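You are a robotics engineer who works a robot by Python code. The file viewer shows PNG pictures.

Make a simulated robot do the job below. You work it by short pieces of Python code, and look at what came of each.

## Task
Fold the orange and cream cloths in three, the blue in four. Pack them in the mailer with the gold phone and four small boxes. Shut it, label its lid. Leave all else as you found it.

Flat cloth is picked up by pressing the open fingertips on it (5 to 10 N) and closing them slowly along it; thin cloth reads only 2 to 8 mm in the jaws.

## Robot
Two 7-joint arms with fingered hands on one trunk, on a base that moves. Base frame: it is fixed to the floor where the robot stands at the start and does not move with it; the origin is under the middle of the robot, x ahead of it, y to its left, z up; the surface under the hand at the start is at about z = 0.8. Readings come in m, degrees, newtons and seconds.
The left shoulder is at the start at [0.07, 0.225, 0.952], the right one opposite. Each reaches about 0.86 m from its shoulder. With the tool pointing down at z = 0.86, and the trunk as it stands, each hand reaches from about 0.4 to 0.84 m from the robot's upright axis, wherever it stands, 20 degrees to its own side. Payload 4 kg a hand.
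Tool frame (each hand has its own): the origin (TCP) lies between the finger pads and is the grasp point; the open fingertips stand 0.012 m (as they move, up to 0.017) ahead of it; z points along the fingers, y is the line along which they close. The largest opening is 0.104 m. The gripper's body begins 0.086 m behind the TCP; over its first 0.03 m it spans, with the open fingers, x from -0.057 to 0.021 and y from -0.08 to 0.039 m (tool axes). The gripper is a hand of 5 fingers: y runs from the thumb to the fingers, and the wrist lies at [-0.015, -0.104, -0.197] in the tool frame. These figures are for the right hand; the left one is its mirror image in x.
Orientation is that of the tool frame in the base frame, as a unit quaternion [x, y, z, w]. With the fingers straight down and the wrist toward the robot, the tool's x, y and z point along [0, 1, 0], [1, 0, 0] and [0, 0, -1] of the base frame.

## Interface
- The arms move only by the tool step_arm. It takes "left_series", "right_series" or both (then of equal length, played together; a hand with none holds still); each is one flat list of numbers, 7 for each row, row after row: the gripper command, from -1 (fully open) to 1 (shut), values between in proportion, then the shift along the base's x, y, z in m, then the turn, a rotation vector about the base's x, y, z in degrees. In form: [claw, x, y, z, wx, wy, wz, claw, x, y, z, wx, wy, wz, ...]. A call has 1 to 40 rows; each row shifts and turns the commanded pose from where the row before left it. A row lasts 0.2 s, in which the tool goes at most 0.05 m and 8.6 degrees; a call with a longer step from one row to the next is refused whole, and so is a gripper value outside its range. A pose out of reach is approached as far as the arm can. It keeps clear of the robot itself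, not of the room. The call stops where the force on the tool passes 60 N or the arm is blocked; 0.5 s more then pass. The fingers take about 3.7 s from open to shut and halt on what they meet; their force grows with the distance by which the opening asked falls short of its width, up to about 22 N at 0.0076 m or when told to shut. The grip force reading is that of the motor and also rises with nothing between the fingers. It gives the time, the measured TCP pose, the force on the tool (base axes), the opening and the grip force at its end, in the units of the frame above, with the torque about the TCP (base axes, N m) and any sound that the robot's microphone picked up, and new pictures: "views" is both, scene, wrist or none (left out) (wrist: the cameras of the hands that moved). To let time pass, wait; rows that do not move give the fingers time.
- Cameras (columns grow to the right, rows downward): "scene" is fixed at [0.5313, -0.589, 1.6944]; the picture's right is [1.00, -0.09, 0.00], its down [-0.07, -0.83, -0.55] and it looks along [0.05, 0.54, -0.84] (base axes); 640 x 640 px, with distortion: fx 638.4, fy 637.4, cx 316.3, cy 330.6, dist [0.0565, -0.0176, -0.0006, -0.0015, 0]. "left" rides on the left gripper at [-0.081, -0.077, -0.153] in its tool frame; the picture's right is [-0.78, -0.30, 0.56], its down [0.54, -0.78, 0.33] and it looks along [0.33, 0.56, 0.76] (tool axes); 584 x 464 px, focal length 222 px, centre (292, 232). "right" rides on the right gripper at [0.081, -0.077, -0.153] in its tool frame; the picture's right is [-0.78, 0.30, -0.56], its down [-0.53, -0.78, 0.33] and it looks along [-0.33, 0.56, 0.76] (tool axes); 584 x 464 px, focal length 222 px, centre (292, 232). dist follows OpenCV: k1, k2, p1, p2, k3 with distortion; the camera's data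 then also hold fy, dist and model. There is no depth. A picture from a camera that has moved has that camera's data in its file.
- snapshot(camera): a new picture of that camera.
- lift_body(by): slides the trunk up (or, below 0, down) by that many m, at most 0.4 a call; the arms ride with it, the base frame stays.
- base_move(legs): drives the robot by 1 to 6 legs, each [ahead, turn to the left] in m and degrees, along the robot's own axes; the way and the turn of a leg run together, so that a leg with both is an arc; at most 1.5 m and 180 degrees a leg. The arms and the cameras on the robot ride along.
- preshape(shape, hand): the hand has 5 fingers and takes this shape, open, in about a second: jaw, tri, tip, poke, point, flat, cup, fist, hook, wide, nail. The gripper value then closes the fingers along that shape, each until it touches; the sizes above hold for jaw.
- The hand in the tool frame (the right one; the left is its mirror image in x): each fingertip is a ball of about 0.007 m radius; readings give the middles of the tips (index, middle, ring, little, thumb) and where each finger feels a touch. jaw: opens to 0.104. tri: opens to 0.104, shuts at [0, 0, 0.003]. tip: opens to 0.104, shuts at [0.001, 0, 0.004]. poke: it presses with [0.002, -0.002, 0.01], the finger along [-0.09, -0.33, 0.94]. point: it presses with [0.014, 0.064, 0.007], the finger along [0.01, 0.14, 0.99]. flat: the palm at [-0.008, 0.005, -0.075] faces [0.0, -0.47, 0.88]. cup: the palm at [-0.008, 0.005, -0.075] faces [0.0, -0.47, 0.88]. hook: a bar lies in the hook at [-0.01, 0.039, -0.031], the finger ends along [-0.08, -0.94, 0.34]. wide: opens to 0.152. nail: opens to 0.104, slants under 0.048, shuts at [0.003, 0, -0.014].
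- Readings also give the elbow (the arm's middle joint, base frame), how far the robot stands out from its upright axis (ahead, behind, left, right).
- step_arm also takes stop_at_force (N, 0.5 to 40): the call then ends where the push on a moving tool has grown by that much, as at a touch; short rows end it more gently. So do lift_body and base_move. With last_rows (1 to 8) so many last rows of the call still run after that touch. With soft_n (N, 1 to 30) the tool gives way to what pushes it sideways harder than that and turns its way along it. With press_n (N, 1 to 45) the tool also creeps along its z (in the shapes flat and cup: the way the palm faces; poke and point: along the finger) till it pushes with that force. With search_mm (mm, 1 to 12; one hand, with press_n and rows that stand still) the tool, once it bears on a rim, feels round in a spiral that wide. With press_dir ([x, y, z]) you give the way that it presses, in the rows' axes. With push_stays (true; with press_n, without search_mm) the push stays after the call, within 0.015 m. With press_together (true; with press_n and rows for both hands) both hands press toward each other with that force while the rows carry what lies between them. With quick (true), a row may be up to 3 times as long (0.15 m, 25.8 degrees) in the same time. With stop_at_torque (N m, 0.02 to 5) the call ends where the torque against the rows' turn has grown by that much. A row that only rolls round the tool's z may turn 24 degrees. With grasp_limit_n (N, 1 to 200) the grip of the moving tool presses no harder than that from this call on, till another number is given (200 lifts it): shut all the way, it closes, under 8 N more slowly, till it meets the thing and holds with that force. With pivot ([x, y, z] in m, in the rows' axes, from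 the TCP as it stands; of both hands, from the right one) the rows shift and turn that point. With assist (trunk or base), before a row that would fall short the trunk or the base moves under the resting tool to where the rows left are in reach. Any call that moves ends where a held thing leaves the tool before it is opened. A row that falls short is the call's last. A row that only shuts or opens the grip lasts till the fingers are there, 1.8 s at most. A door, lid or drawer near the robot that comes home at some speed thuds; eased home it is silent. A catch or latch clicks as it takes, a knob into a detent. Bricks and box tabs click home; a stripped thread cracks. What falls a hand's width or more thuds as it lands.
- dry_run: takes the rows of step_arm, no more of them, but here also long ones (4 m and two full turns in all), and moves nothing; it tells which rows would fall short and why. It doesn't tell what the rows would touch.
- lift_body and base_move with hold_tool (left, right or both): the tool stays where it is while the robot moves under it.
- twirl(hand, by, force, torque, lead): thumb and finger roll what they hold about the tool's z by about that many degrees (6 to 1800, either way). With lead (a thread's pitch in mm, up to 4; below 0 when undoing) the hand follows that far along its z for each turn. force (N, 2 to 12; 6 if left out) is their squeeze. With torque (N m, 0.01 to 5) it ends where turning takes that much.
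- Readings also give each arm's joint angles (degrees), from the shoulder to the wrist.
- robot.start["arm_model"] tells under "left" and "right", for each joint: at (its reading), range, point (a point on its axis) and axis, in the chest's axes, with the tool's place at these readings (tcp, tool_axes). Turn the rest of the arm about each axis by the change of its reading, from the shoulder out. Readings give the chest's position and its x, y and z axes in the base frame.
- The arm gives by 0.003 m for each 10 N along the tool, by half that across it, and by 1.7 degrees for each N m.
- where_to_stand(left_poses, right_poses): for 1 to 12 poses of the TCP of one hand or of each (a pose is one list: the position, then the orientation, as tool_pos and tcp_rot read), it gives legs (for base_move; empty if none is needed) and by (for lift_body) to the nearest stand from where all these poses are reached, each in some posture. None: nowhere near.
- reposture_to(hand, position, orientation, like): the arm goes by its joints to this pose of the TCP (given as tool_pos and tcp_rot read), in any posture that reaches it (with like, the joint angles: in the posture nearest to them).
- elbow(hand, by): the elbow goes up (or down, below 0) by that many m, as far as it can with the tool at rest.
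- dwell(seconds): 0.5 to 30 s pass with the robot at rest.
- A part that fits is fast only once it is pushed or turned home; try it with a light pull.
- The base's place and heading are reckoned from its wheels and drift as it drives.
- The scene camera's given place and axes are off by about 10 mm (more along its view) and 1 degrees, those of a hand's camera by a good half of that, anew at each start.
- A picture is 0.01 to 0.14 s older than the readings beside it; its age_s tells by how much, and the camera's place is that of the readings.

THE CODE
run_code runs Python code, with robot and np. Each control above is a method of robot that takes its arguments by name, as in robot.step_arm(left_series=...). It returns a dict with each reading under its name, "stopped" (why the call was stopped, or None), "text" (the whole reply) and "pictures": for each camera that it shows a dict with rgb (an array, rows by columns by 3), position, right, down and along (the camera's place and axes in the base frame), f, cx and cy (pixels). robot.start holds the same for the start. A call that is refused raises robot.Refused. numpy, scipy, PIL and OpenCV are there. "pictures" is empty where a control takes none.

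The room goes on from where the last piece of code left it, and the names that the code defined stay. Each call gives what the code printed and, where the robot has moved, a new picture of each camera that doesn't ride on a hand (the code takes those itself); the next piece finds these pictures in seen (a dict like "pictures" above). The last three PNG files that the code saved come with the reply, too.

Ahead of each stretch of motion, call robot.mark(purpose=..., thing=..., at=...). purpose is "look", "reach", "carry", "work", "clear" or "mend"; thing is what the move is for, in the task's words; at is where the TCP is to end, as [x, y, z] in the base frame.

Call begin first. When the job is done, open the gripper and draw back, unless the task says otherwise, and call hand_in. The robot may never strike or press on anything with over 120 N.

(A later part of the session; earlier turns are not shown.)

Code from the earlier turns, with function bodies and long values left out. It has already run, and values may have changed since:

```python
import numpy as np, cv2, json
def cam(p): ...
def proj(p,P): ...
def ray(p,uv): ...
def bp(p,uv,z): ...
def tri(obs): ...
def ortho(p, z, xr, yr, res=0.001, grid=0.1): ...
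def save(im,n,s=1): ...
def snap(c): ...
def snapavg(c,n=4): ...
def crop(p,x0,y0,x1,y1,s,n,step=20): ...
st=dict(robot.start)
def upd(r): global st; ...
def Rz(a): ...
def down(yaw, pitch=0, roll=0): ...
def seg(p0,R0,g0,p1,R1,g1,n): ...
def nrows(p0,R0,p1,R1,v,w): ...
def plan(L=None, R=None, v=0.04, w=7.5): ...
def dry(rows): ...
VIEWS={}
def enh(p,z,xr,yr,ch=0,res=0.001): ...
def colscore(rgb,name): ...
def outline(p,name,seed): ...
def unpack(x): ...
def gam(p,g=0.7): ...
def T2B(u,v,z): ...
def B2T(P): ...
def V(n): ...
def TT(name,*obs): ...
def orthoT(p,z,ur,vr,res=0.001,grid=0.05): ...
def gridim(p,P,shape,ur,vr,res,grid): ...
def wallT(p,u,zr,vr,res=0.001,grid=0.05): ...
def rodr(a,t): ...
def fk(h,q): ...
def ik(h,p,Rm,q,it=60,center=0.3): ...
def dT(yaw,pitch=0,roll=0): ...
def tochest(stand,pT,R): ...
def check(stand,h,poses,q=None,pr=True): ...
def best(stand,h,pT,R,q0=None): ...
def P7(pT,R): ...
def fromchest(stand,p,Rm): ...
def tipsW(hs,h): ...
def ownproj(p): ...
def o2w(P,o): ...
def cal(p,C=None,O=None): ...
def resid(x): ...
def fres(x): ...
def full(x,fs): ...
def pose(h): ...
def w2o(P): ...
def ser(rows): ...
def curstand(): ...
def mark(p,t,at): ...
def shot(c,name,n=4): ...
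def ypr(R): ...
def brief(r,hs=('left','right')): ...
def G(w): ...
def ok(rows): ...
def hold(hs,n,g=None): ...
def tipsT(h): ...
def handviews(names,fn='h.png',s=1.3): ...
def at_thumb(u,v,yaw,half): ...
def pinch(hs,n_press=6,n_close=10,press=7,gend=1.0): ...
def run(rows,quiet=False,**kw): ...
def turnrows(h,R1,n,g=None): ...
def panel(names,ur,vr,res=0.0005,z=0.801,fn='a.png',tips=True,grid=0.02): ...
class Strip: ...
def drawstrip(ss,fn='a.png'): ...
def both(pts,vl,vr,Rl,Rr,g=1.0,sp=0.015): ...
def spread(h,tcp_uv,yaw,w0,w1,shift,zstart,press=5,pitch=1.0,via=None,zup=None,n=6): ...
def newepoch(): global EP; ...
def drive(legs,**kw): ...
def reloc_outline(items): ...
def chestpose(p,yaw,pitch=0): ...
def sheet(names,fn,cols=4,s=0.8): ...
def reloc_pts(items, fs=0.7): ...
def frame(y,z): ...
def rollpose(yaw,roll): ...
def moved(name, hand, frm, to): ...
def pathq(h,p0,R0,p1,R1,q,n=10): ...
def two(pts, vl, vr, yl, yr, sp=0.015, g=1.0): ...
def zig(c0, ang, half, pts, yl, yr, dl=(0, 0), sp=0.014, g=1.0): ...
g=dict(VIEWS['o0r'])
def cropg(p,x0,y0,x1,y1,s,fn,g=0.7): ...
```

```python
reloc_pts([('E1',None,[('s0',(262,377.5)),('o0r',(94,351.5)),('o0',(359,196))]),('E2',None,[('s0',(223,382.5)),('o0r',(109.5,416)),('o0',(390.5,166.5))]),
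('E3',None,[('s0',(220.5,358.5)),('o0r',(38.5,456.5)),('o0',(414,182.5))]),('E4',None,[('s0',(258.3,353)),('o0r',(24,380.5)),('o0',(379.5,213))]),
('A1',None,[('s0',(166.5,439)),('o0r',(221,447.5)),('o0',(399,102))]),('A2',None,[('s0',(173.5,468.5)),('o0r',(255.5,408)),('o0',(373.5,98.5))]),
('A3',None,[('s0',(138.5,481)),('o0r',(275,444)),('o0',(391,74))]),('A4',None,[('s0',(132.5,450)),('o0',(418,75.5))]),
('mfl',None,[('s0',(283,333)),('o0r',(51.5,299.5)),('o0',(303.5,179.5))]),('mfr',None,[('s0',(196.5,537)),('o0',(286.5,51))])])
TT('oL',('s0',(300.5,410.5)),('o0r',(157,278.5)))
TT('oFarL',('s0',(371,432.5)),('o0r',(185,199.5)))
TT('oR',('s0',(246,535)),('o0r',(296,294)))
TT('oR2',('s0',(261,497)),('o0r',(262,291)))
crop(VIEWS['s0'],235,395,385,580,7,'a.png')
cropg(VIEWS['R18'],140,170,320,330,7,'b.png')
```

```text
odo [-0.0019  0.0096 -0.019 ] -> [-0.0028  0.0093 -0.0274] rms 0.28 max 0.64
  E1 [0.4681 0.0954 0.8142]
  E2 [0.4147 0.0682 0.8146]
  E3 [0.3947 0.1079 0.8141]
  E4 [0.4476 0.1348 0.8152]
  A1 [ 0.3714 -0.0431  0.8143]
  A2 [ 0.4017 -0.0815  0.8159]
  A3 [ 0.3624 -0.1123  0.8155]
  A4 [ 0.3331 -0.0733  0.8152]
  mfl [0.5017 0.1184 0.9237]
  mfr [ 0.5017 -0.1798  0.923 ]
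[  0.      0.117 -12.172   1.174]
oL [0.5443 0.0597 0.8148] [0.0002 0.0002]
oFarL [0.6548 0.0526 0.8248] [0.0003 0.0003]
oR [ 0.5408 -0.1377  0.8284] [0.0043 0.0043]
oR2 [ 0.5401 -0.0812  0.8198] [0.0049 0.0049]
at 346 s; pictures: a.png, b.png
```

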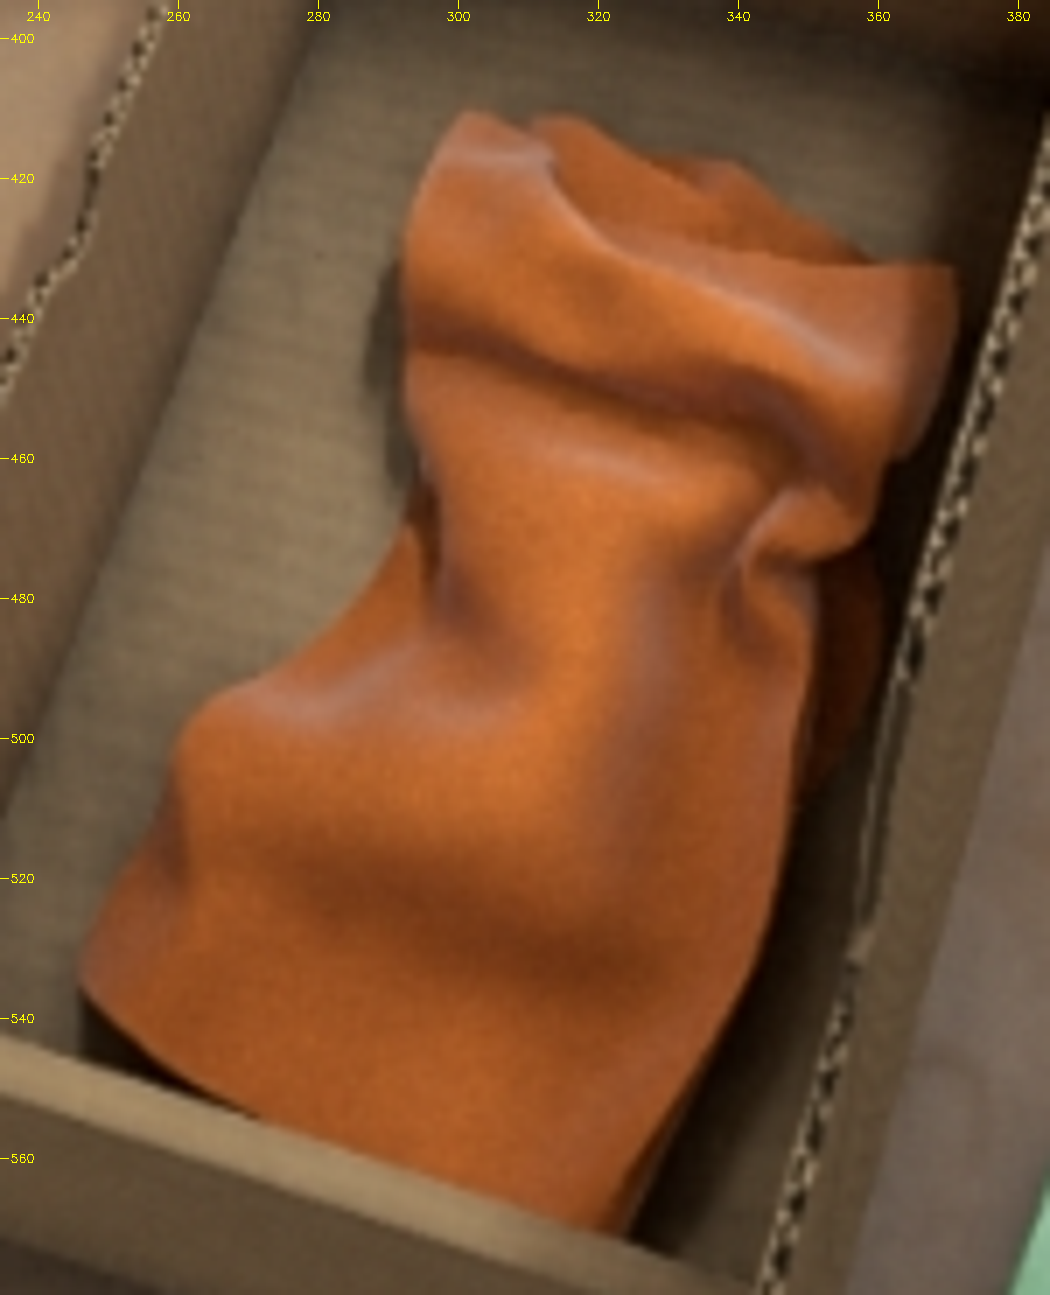

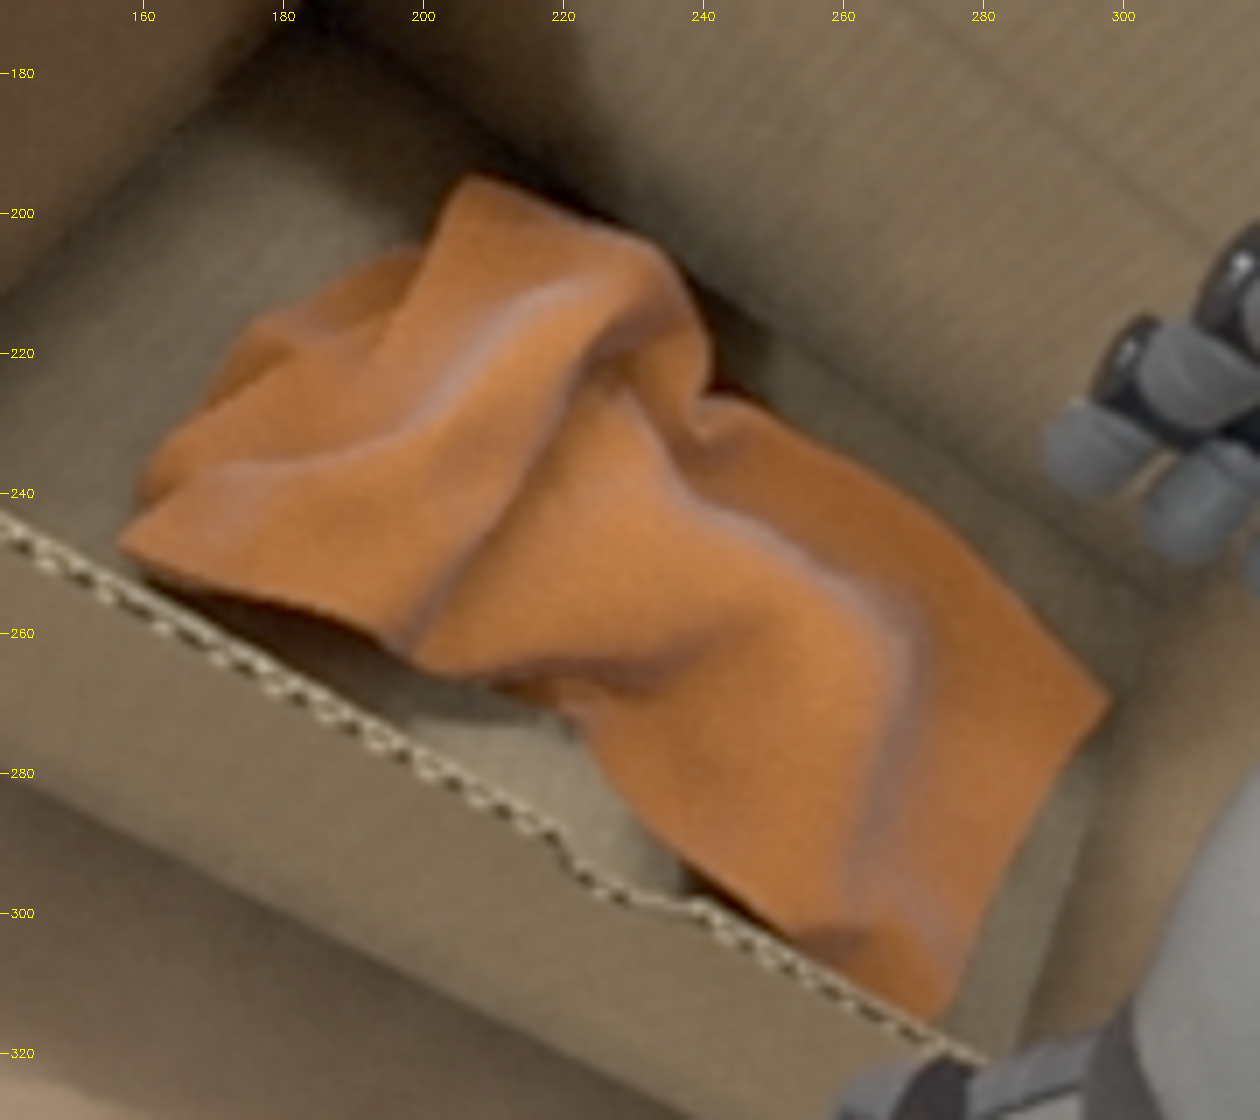

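```python
def curve3(n1,pts1,n2,pts2):
    p2=np.array(pts2,float);d=np.r_[0,np.cumsum(np.linalg.norm(np.diff(p2,axis=0),axis=1))];t=np.linspace(0,d[-1],300)
    q=np.c_[np.interp(t,d,p2[:,0]),np.interp(t,d,p2[:,1])]
    for uv in pts1:
        zs=np.arange(0.80,0.88,0.0005);P=np.array([bp(V(n1),np.array([uv]),z)[0] for z in zs]);pr=proj(V(n2),P)
        dd=np.linalg.norm(pr[:,None]-q[None],axis=2).min(1);i=dd.argmin();print(uv,B2T(P[i]).round(3),'px %.1f'%dd[i])
curve3('o0r',[(165,279.7),(175,280),(188,279.5),(200,278.5),(215,277.5),(228,271)],'s0',[(300.5,410.5),(296.5,416),(293.5,423),(292,435),(292.5,455),(296,466),(297.5,478)])
curve3('o0r',[(236,279),(245,285.5),(255,290),(265,293.5),(274,296.5),(289,303.5),(295.5,295),(296,280),(297,262)],'s0',[(292,469),(288,477),(275,489),(265,493.5),(260,500),(258,510),(250,522),(246,534),(252,543),(262,550),(275,556)])
TT('lowL',('s0',(312,411)),('o0r',(155.5,268)))
S=curstand();qL=np.radians(st['left_joint angles']);qR=np.radians(st['right_joint angles'])
check(S,'left',[((0.55,0.03,0.97),dT(-75,1)),((0.553,0.028,0.817),dT(-75,1))],qL)
```

```text
(165, 279.7) [0.543 0.052 0.819] px 0.1
(175, 280) [0.543 0.042 0.825] px 0.1
(188, 279.5) [0.544 0.028 0.831] px 0.0
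(200, 278.5) [0.548 0.015 0.832] px 0.0
(215, 277.5) [ 0.555 -0.007  0.818] px 0.0
(228, 271) [ 0.559 -0.015  0.846] px 0.0
(236, 279) [ 0.56  -0.041  0.807] px 0.1
(245, 285.5) [ 0.552 -0.056  0.807] px 0.1
(255, 290) [ 0.545 -0.069  0.815] px 0.0
(265, 293.5) [ 0.54  -0.081  0.826] px 0.1
(274, 296.5) [ 0.538 -0.099  0.821] px 0.1
(289, 303.5) [ 0.532 -0.134  0.81 ] px 0.8
(295.5, 295) [ 0.546 -0.144  0.816] px 0.2
(296, 280) [ 0.572 -0.148  0.811] px 0.2
(297, 262) [ 0.601 -0.142  0.823] px 16.4
lowL [0.5589 0.065  0.8102] [0.0015 0.0015]
left [0.55 0.03 0.97] m 43 j6 q [ 66.  29. -59.  96.  74. -72.  -5.] elb [0.42 0.41 1.07] wr [0.54 0.14 1.17] wr_c [ 0.52  0.13 -0.01]
left [0.553 0.028 0.817] m 51 j2 q [ 55.  28. -67.  87.  67. -55. -13.] elb [0.39 0.41 1.01] wr [0.54 0.14 1.01] wr_c [ 0.52  0.13 -0.16]
at 346 s; pictures: none, as the robot has not moved
```

```python
def toolortho(name,hand,x=0.0,yr=(-0.16,0.09),zr=(-0.24,0.03),res=0.0004,plane='yz'):
    (P,R),_=VIEWS[name]['hands'][hand];p=V(name)
    a=np.arange(*yr,res);zs=np.arange(*zr,res);Z,A=np.meshgrid(zs,a,indexing='ij')
    Q=np.c_[np.full(A.size,x),A.ravel(),Z.ravel()] if plane=='yz' else np.c_[A.ravel(),np.full(A.size,x),Z.ravel()]
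    uv=proj(p,P+R.apply(Q)).astype(np.float32).reshape(*A.shape,2)
    im=cv2.remap(np.ascontiguousarray(p['rgb']),uv[...,0],uv[...,1],cv2.INTER_CUBIC)
    for t in np.arange(-0.24,0.1,0.02):
        i=int((t-zr[0])/res);j=int((t-yr[0])/res)
        if 0<=i<im.shape[0]: im[i]=im[i]//2+100;cv2.putText(im,'%.2f'%t,(0,i),0,0.4,(255,255,0),1)
        if 0<=j<im.shape[1]: im[:,j]=im[:,j]//2+100;cv2.putText(im,'%.2f'%t,(j,12),0,0.4,(255,255,0),1)
    print(name,hand,'cam in tool',R.inv().apply(p['position']-P).round(2));return im
save(np.hstack([toolortho('s13','right',0.0),toolortho('s6','left',0.0),toolortho('c7','right',0.0)]),'a.png',1)
save(np.hstack([toolortho('s18','left',0.02,(-0.12,0.12),plane='xz'),toolortho('c10r','left',0.0),toolortho('c12r','left',0.0)]),'b.png',1)
```

```text
s13 right cam in tool [-0.55  0.14 -0.71]
s6 left cam in tool [-0.76  0.07 -0.76]
c7 right cam in tool [ 0.31 -0.03  0.08]
s18 left cam in tool [ 0.04  0.61 -0.72]
c10r left cam in tool [-0.33 -0.19 -0.21]
c12r left cam in tool [-0.15 -0.21 -0.18]
at 346 s; pictures: a.png, b.png
```

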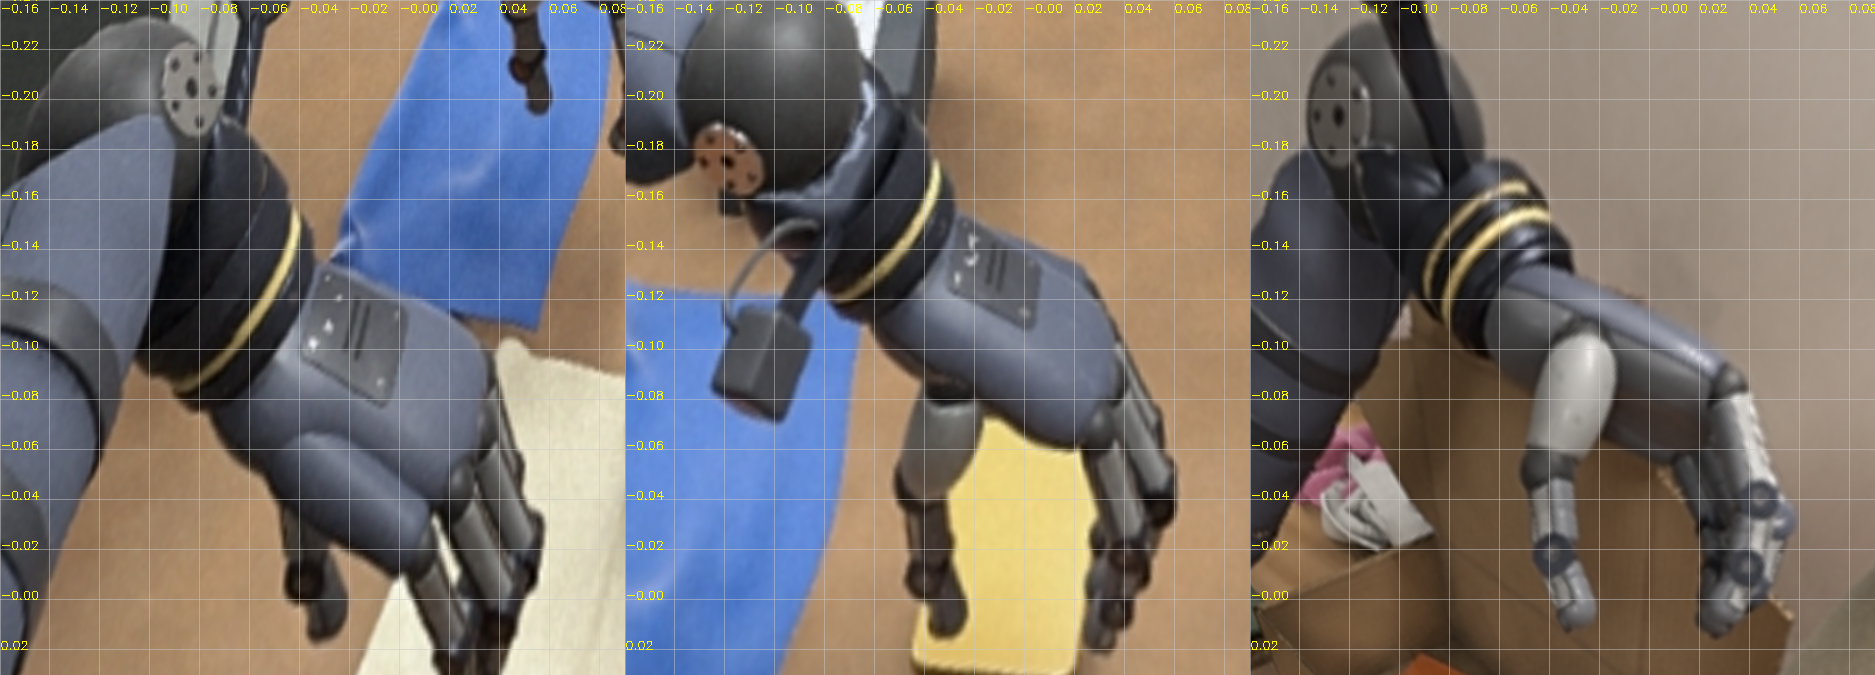

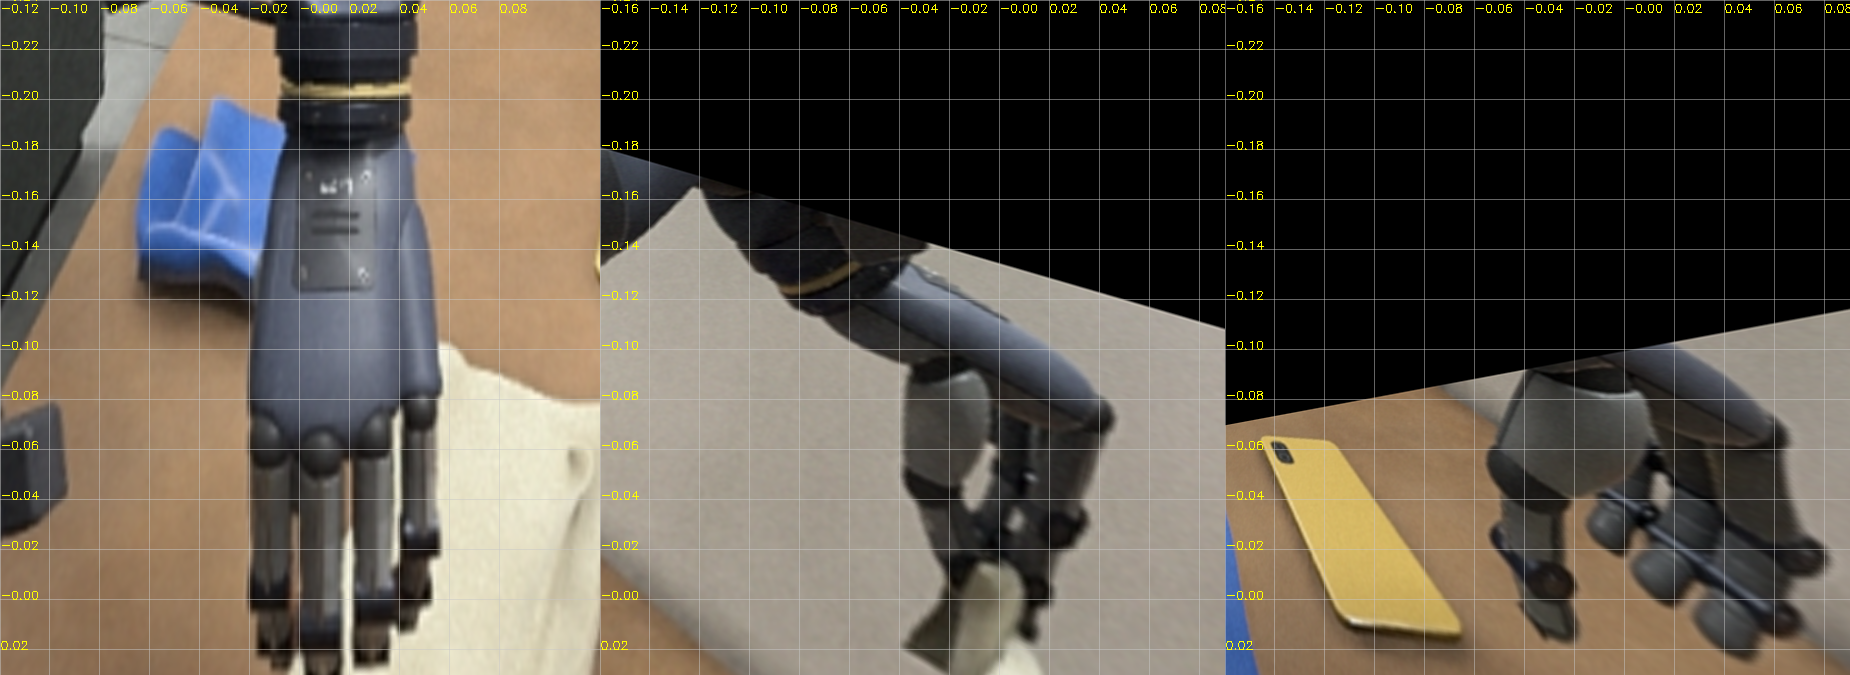

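```python
mark('reach','orange cloth',T2B(0.554,0.03,0.822))
rows=plan(L=[(T2B(0.535,0.13,0.975),dT(-78,-4),G(0.05)),(T2B(0.554,0.03,0.95),None,G(0.058)),(T2B(0.554,0.03,0.865),None,None,0.02)],R=[(T2B(0.54,-0.13,1.0),dT(5,1),G(0.04)),(T2B(0.55,-0.19,1.01),dT(15,1),None),(None,None,None)],v=0.03)
if ok(rows):
    run(rows)
    shot('scene','s19',2);shot('left','o1',3);shot('right','o1r',3);cropg(VIEWS['o1'],150,150,450,420,4,'a.png');cropg(VIEWS['o1r'],0,80,300,380,4,'b.png');print(tipsT('left'))
```

```text
t 349.2 stopped: None
  left uvz [0.5541 0.0298 0.865 ] ypr [-78.   -4.1  -0.2] F [-0.4 -0.2  0.7] w 0.0578 gf 0.0 J [ 54  23 -56  87  65 -73 -16] elb [0.39 0.38 1.  ]
  right uvz [ 0.5502 -0.19    1.0102] ypr [14.9  1.  -0.1] F [-1.8 -0.2  1.3] w 0.04 gf 0.0 J [ 90  50 -85  99  76 -60  25] elb [ 0.19 -0.4   1.18]
  | stops so far: 1
[[ 0.5552 -0.0058  0.8585]
 [ 0.5723 -0.0029  0.8587]
 [ 0.5881 -0.0009  0.8617]
 [ 0.6047 -0.0005  0.8735]
 [ 0.5466  0.0661  0.864 ]]
at 349 s; pictures: scene, a.png, b.png
```

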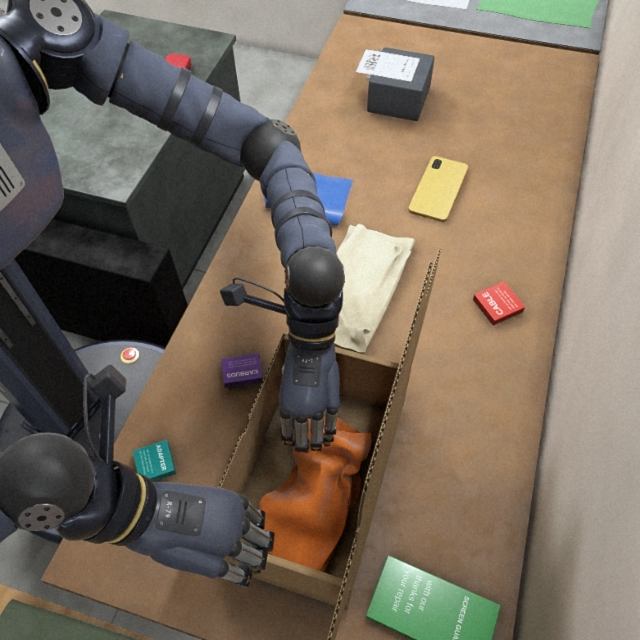

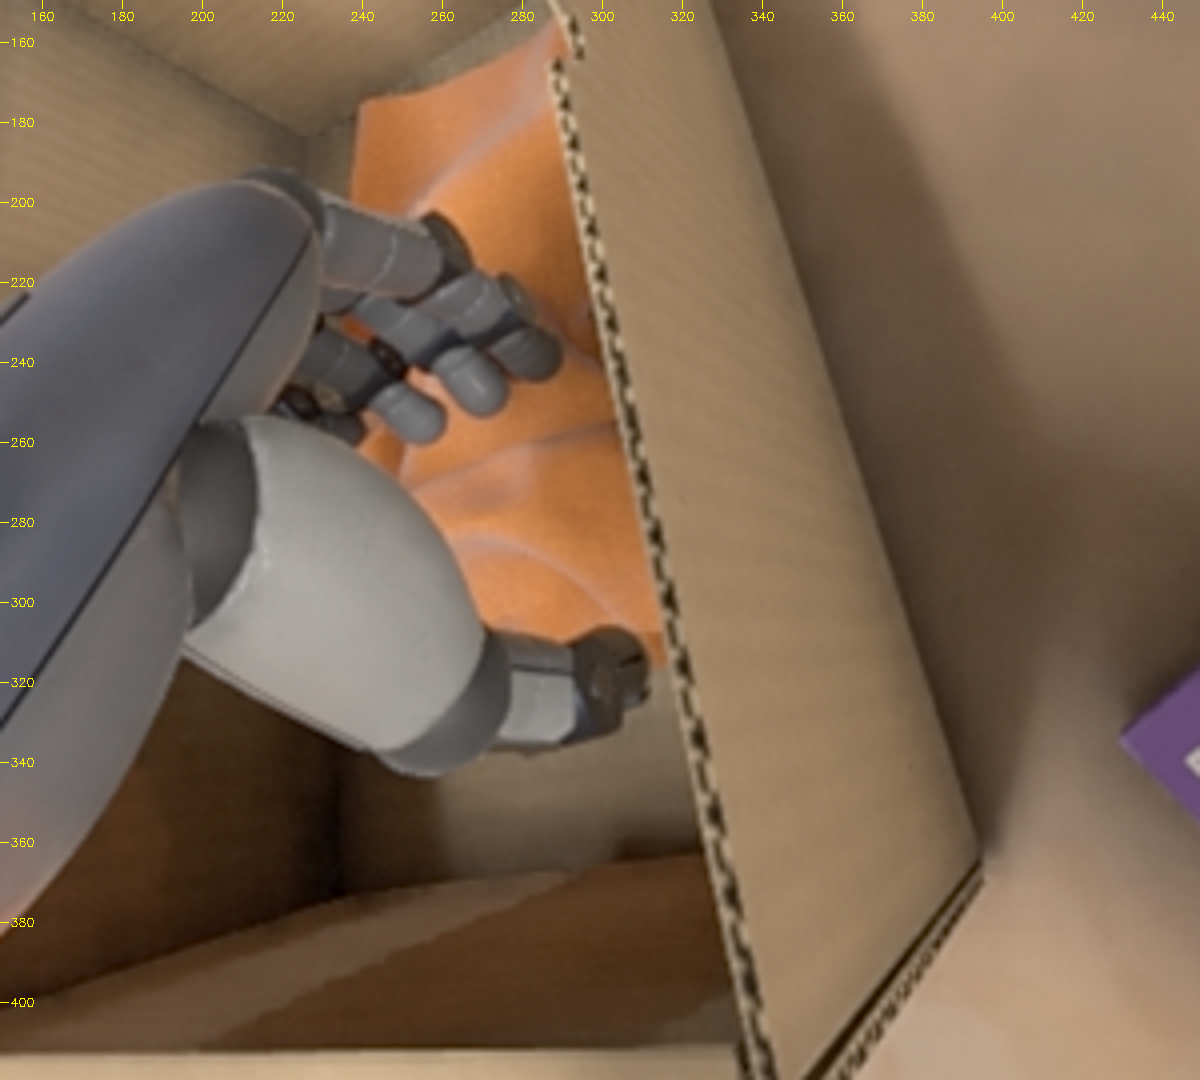

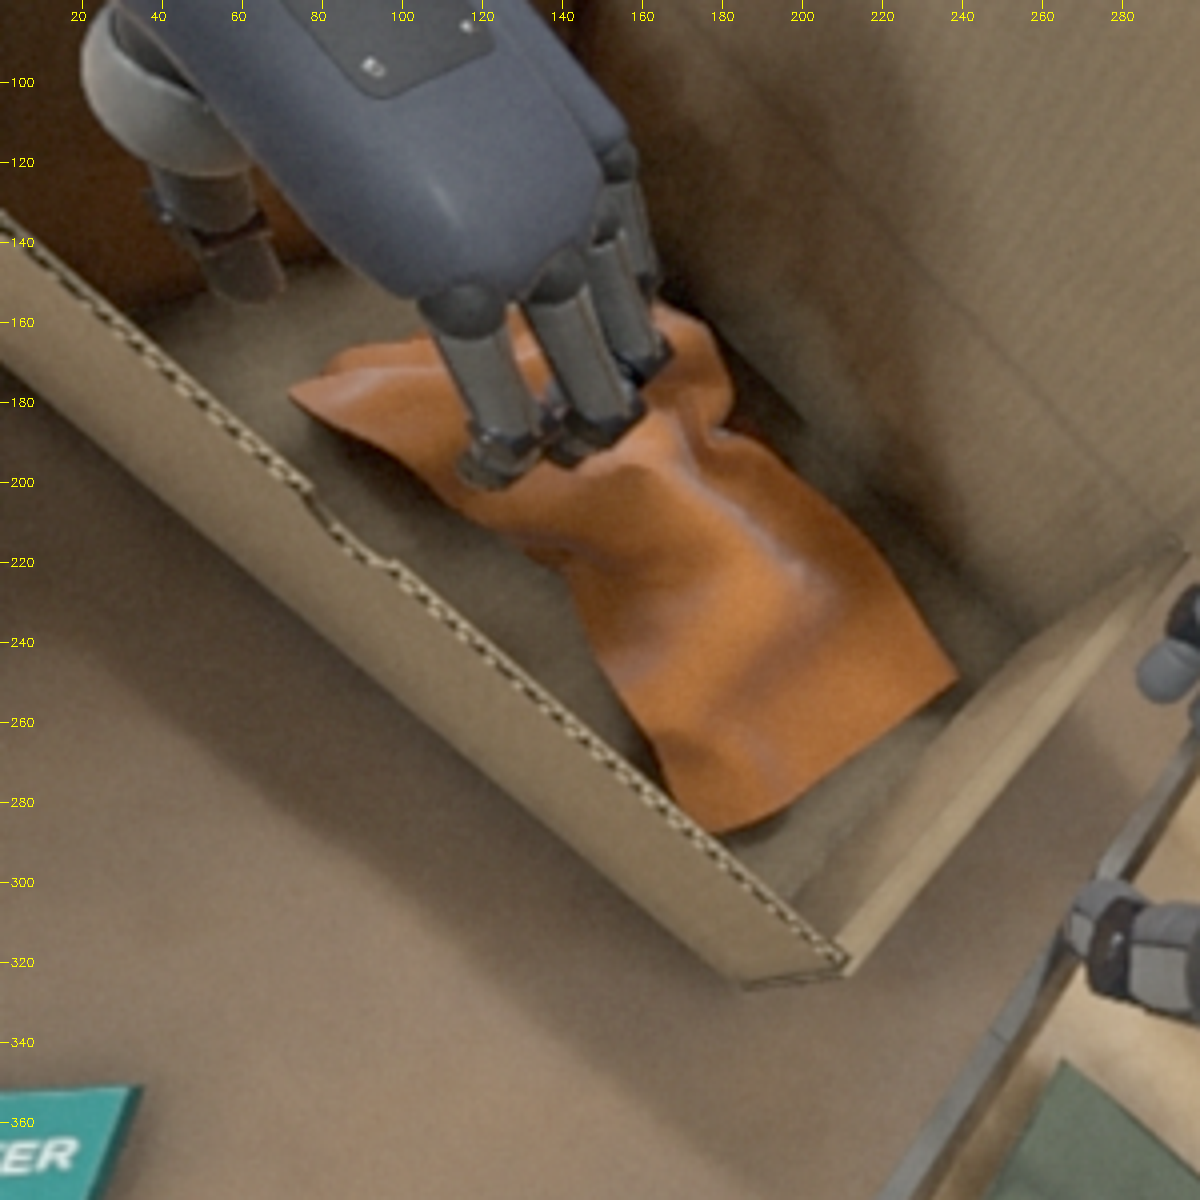

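```python
TT('oL',('s0',(300.5,410.5)),('o0r',(157,278.5)),('o1r',(72,177.5)))
curve3('o1r',[(82,184),(95,191),(108,201),(120,209)],'s0',[(300.5,410.5),(296.5,416),(293.5,423),(292,435),(292.5,455),(296,466),(297.5,478)])
run(plan(L=[(T2B(0.554,0.031,0.821),None,None,0.01)]),stop_at_force=7)
shot('right','o2r',2)
run(hold(['left'],2,1.0))
shot('right','o3r',2);shot('left','o3',2)
save(np.hstack([(255*(VIEWS[n]['rgb'][100:320,20:260]/255)**0.7).astype(np.uint8) for n in('o2r','o3r')]),'a.png',4);cropg(VIEWS['o3'],150,150,450,420,4,'b.png')
```

```text
oL [0.5445 0.0595 0.8143] [0.0005 0.0003 0.0007]
(82, 184) [0.543 0.04  0.827] px 0.1
(95, 191) [0.546 0.023 0.833] px 0.0
(108, 201) [0.55  0.007 0.826] px 0.0
(120, 209) [ 0.554 -0.006  0.819] px 0.0
t 351.3 stopped: None
  left uvz [0.5536 0.0308 0.8212] ypr [-78.   -4.   -0.2] F [ 1.1 -0.4  1.4] w 0.0578 gf 0.0 J [ 51  23 -57  84  63 -68 -20] elb [0.38 0.38 0.99]
  | stops so far: 1
t 354.8 stopped: None
  left uvz [0.5535 0.0308 0.8214] ypr [-78.   -4.1  -0.2] F [ 0.9 -0.7  1.6] w 0.0 gf 21.3 J [ 51  23 -57  84  63 -68 -19] elb [0.38 0.38 0.99]
  | left_mean force: [0.75, -0.96, 1.07]
  | right_mean force: [-1.69, 0.58, 1.28]
  | stops so far: 1
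at 355 s; pictures: scene, a.png, b.png
```

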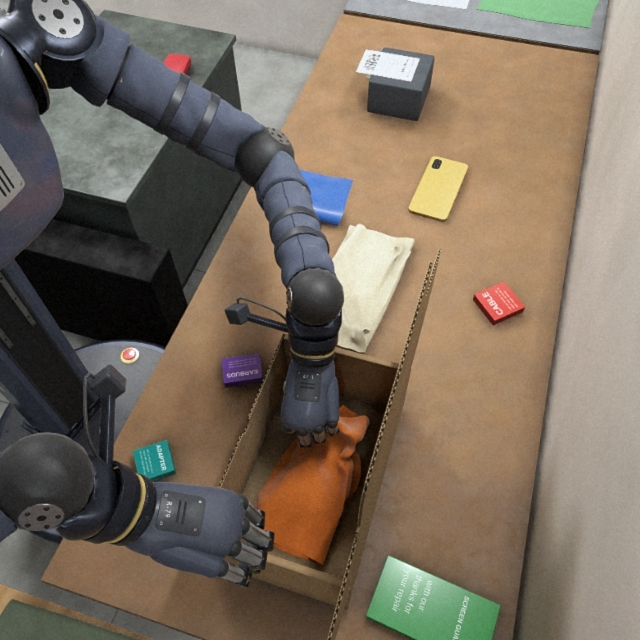

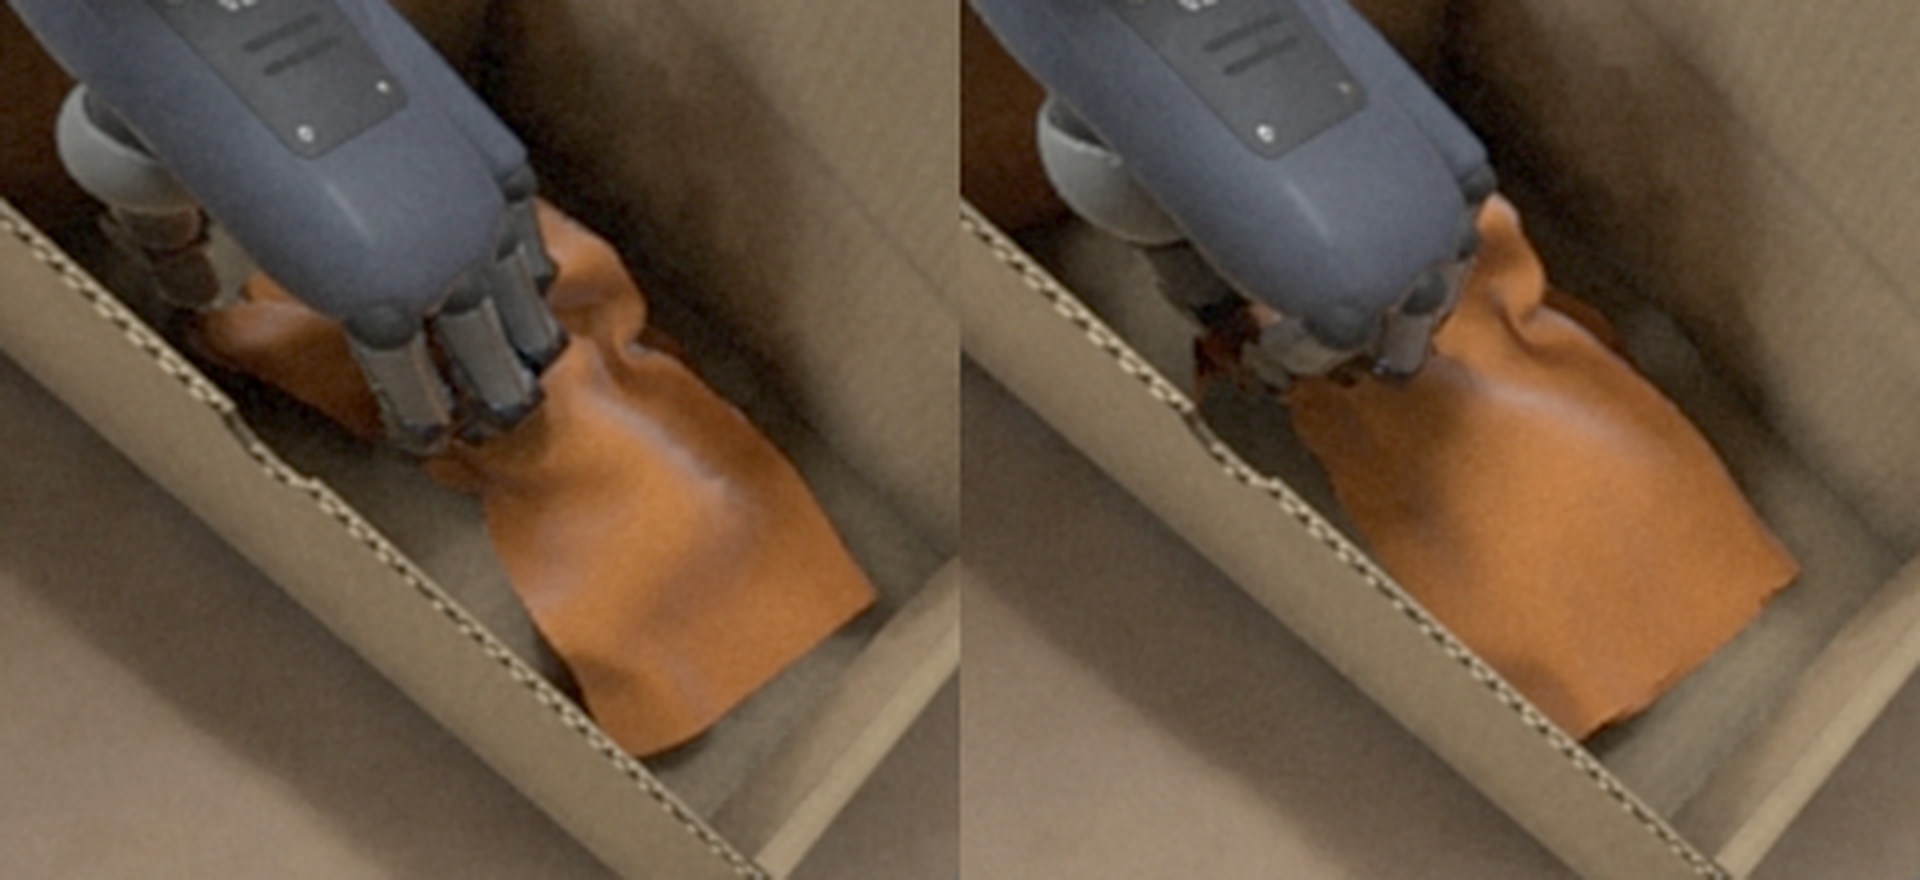

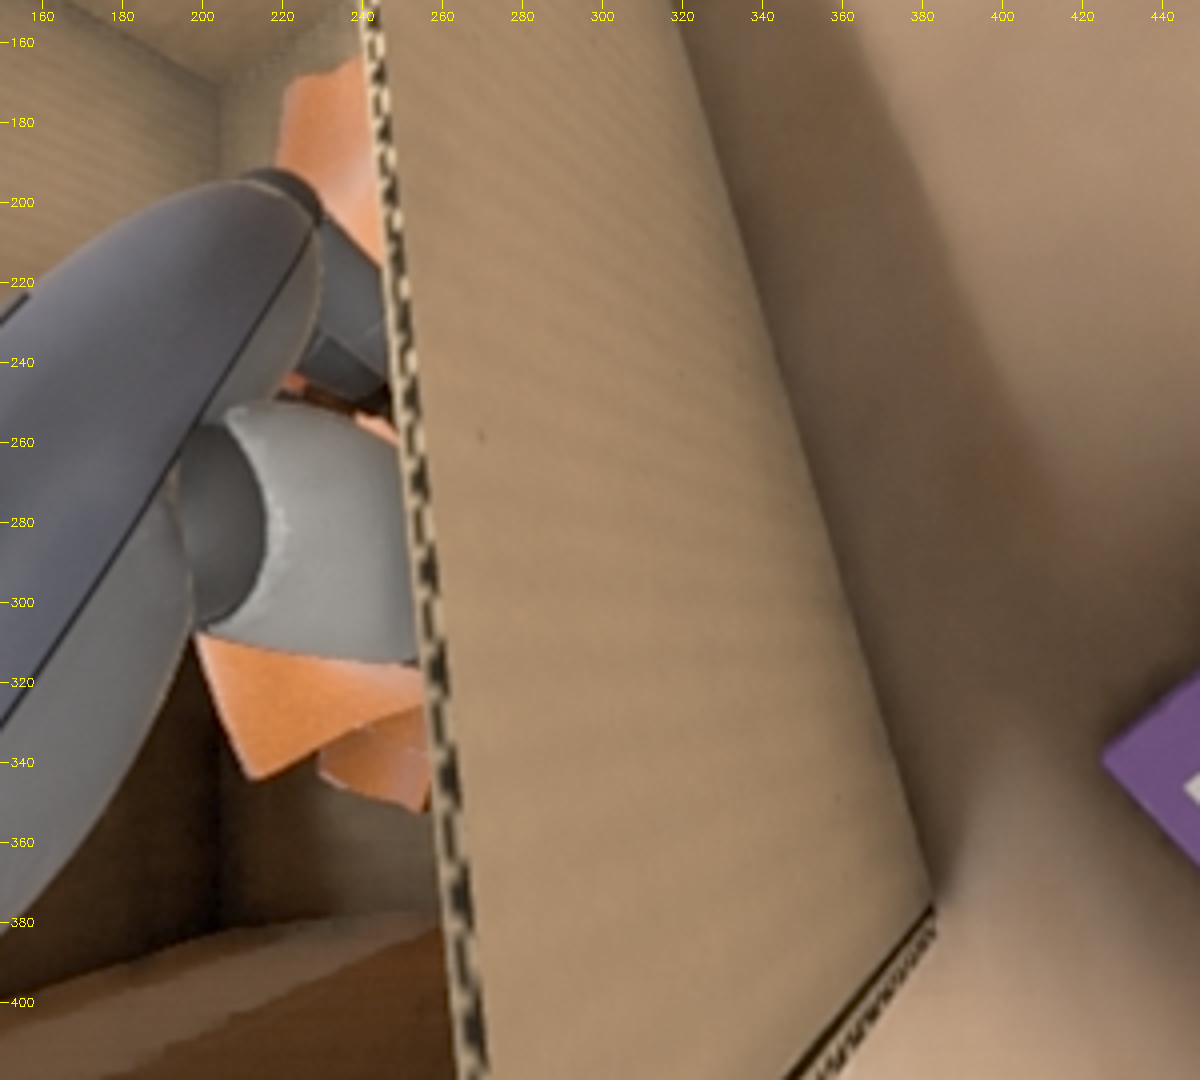

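```python
mark('mend','orange cloth',T2B(0.585,0.04,0.93))
run(plan(L=[(T2B(0.556,0.031,0.85),None,1.0,0.012),(T2B(0.585,0.045,0.93),dT(-55,0),1.0,0.016)]))
shot('scene','s20',2);shot('right','o4r',3);shot('left','o4',3)
cropg(VIEWS['o4r'],20,60,300,340,4,'a.png');cropg(VIEWS['o4'],170,100,470,400,4,'b.png');crop(VIEWS['s20'],230,330,410,580,5,'c.png')
```

```text
t 357.1 stopped: None
  left uvz [0.5858 0.0453 0.93  ] ypr [-55.1   0.1  -0. ] F [-0.6 -2.  -1.3] w 0.0 gf 22.3 J [ 56  26 -50  95  54 -76   9] elb [0.4  0.39 1.02]
  | stops so far: 1
at 357 s; pictures: scene, a.png, b.png, c.png
```

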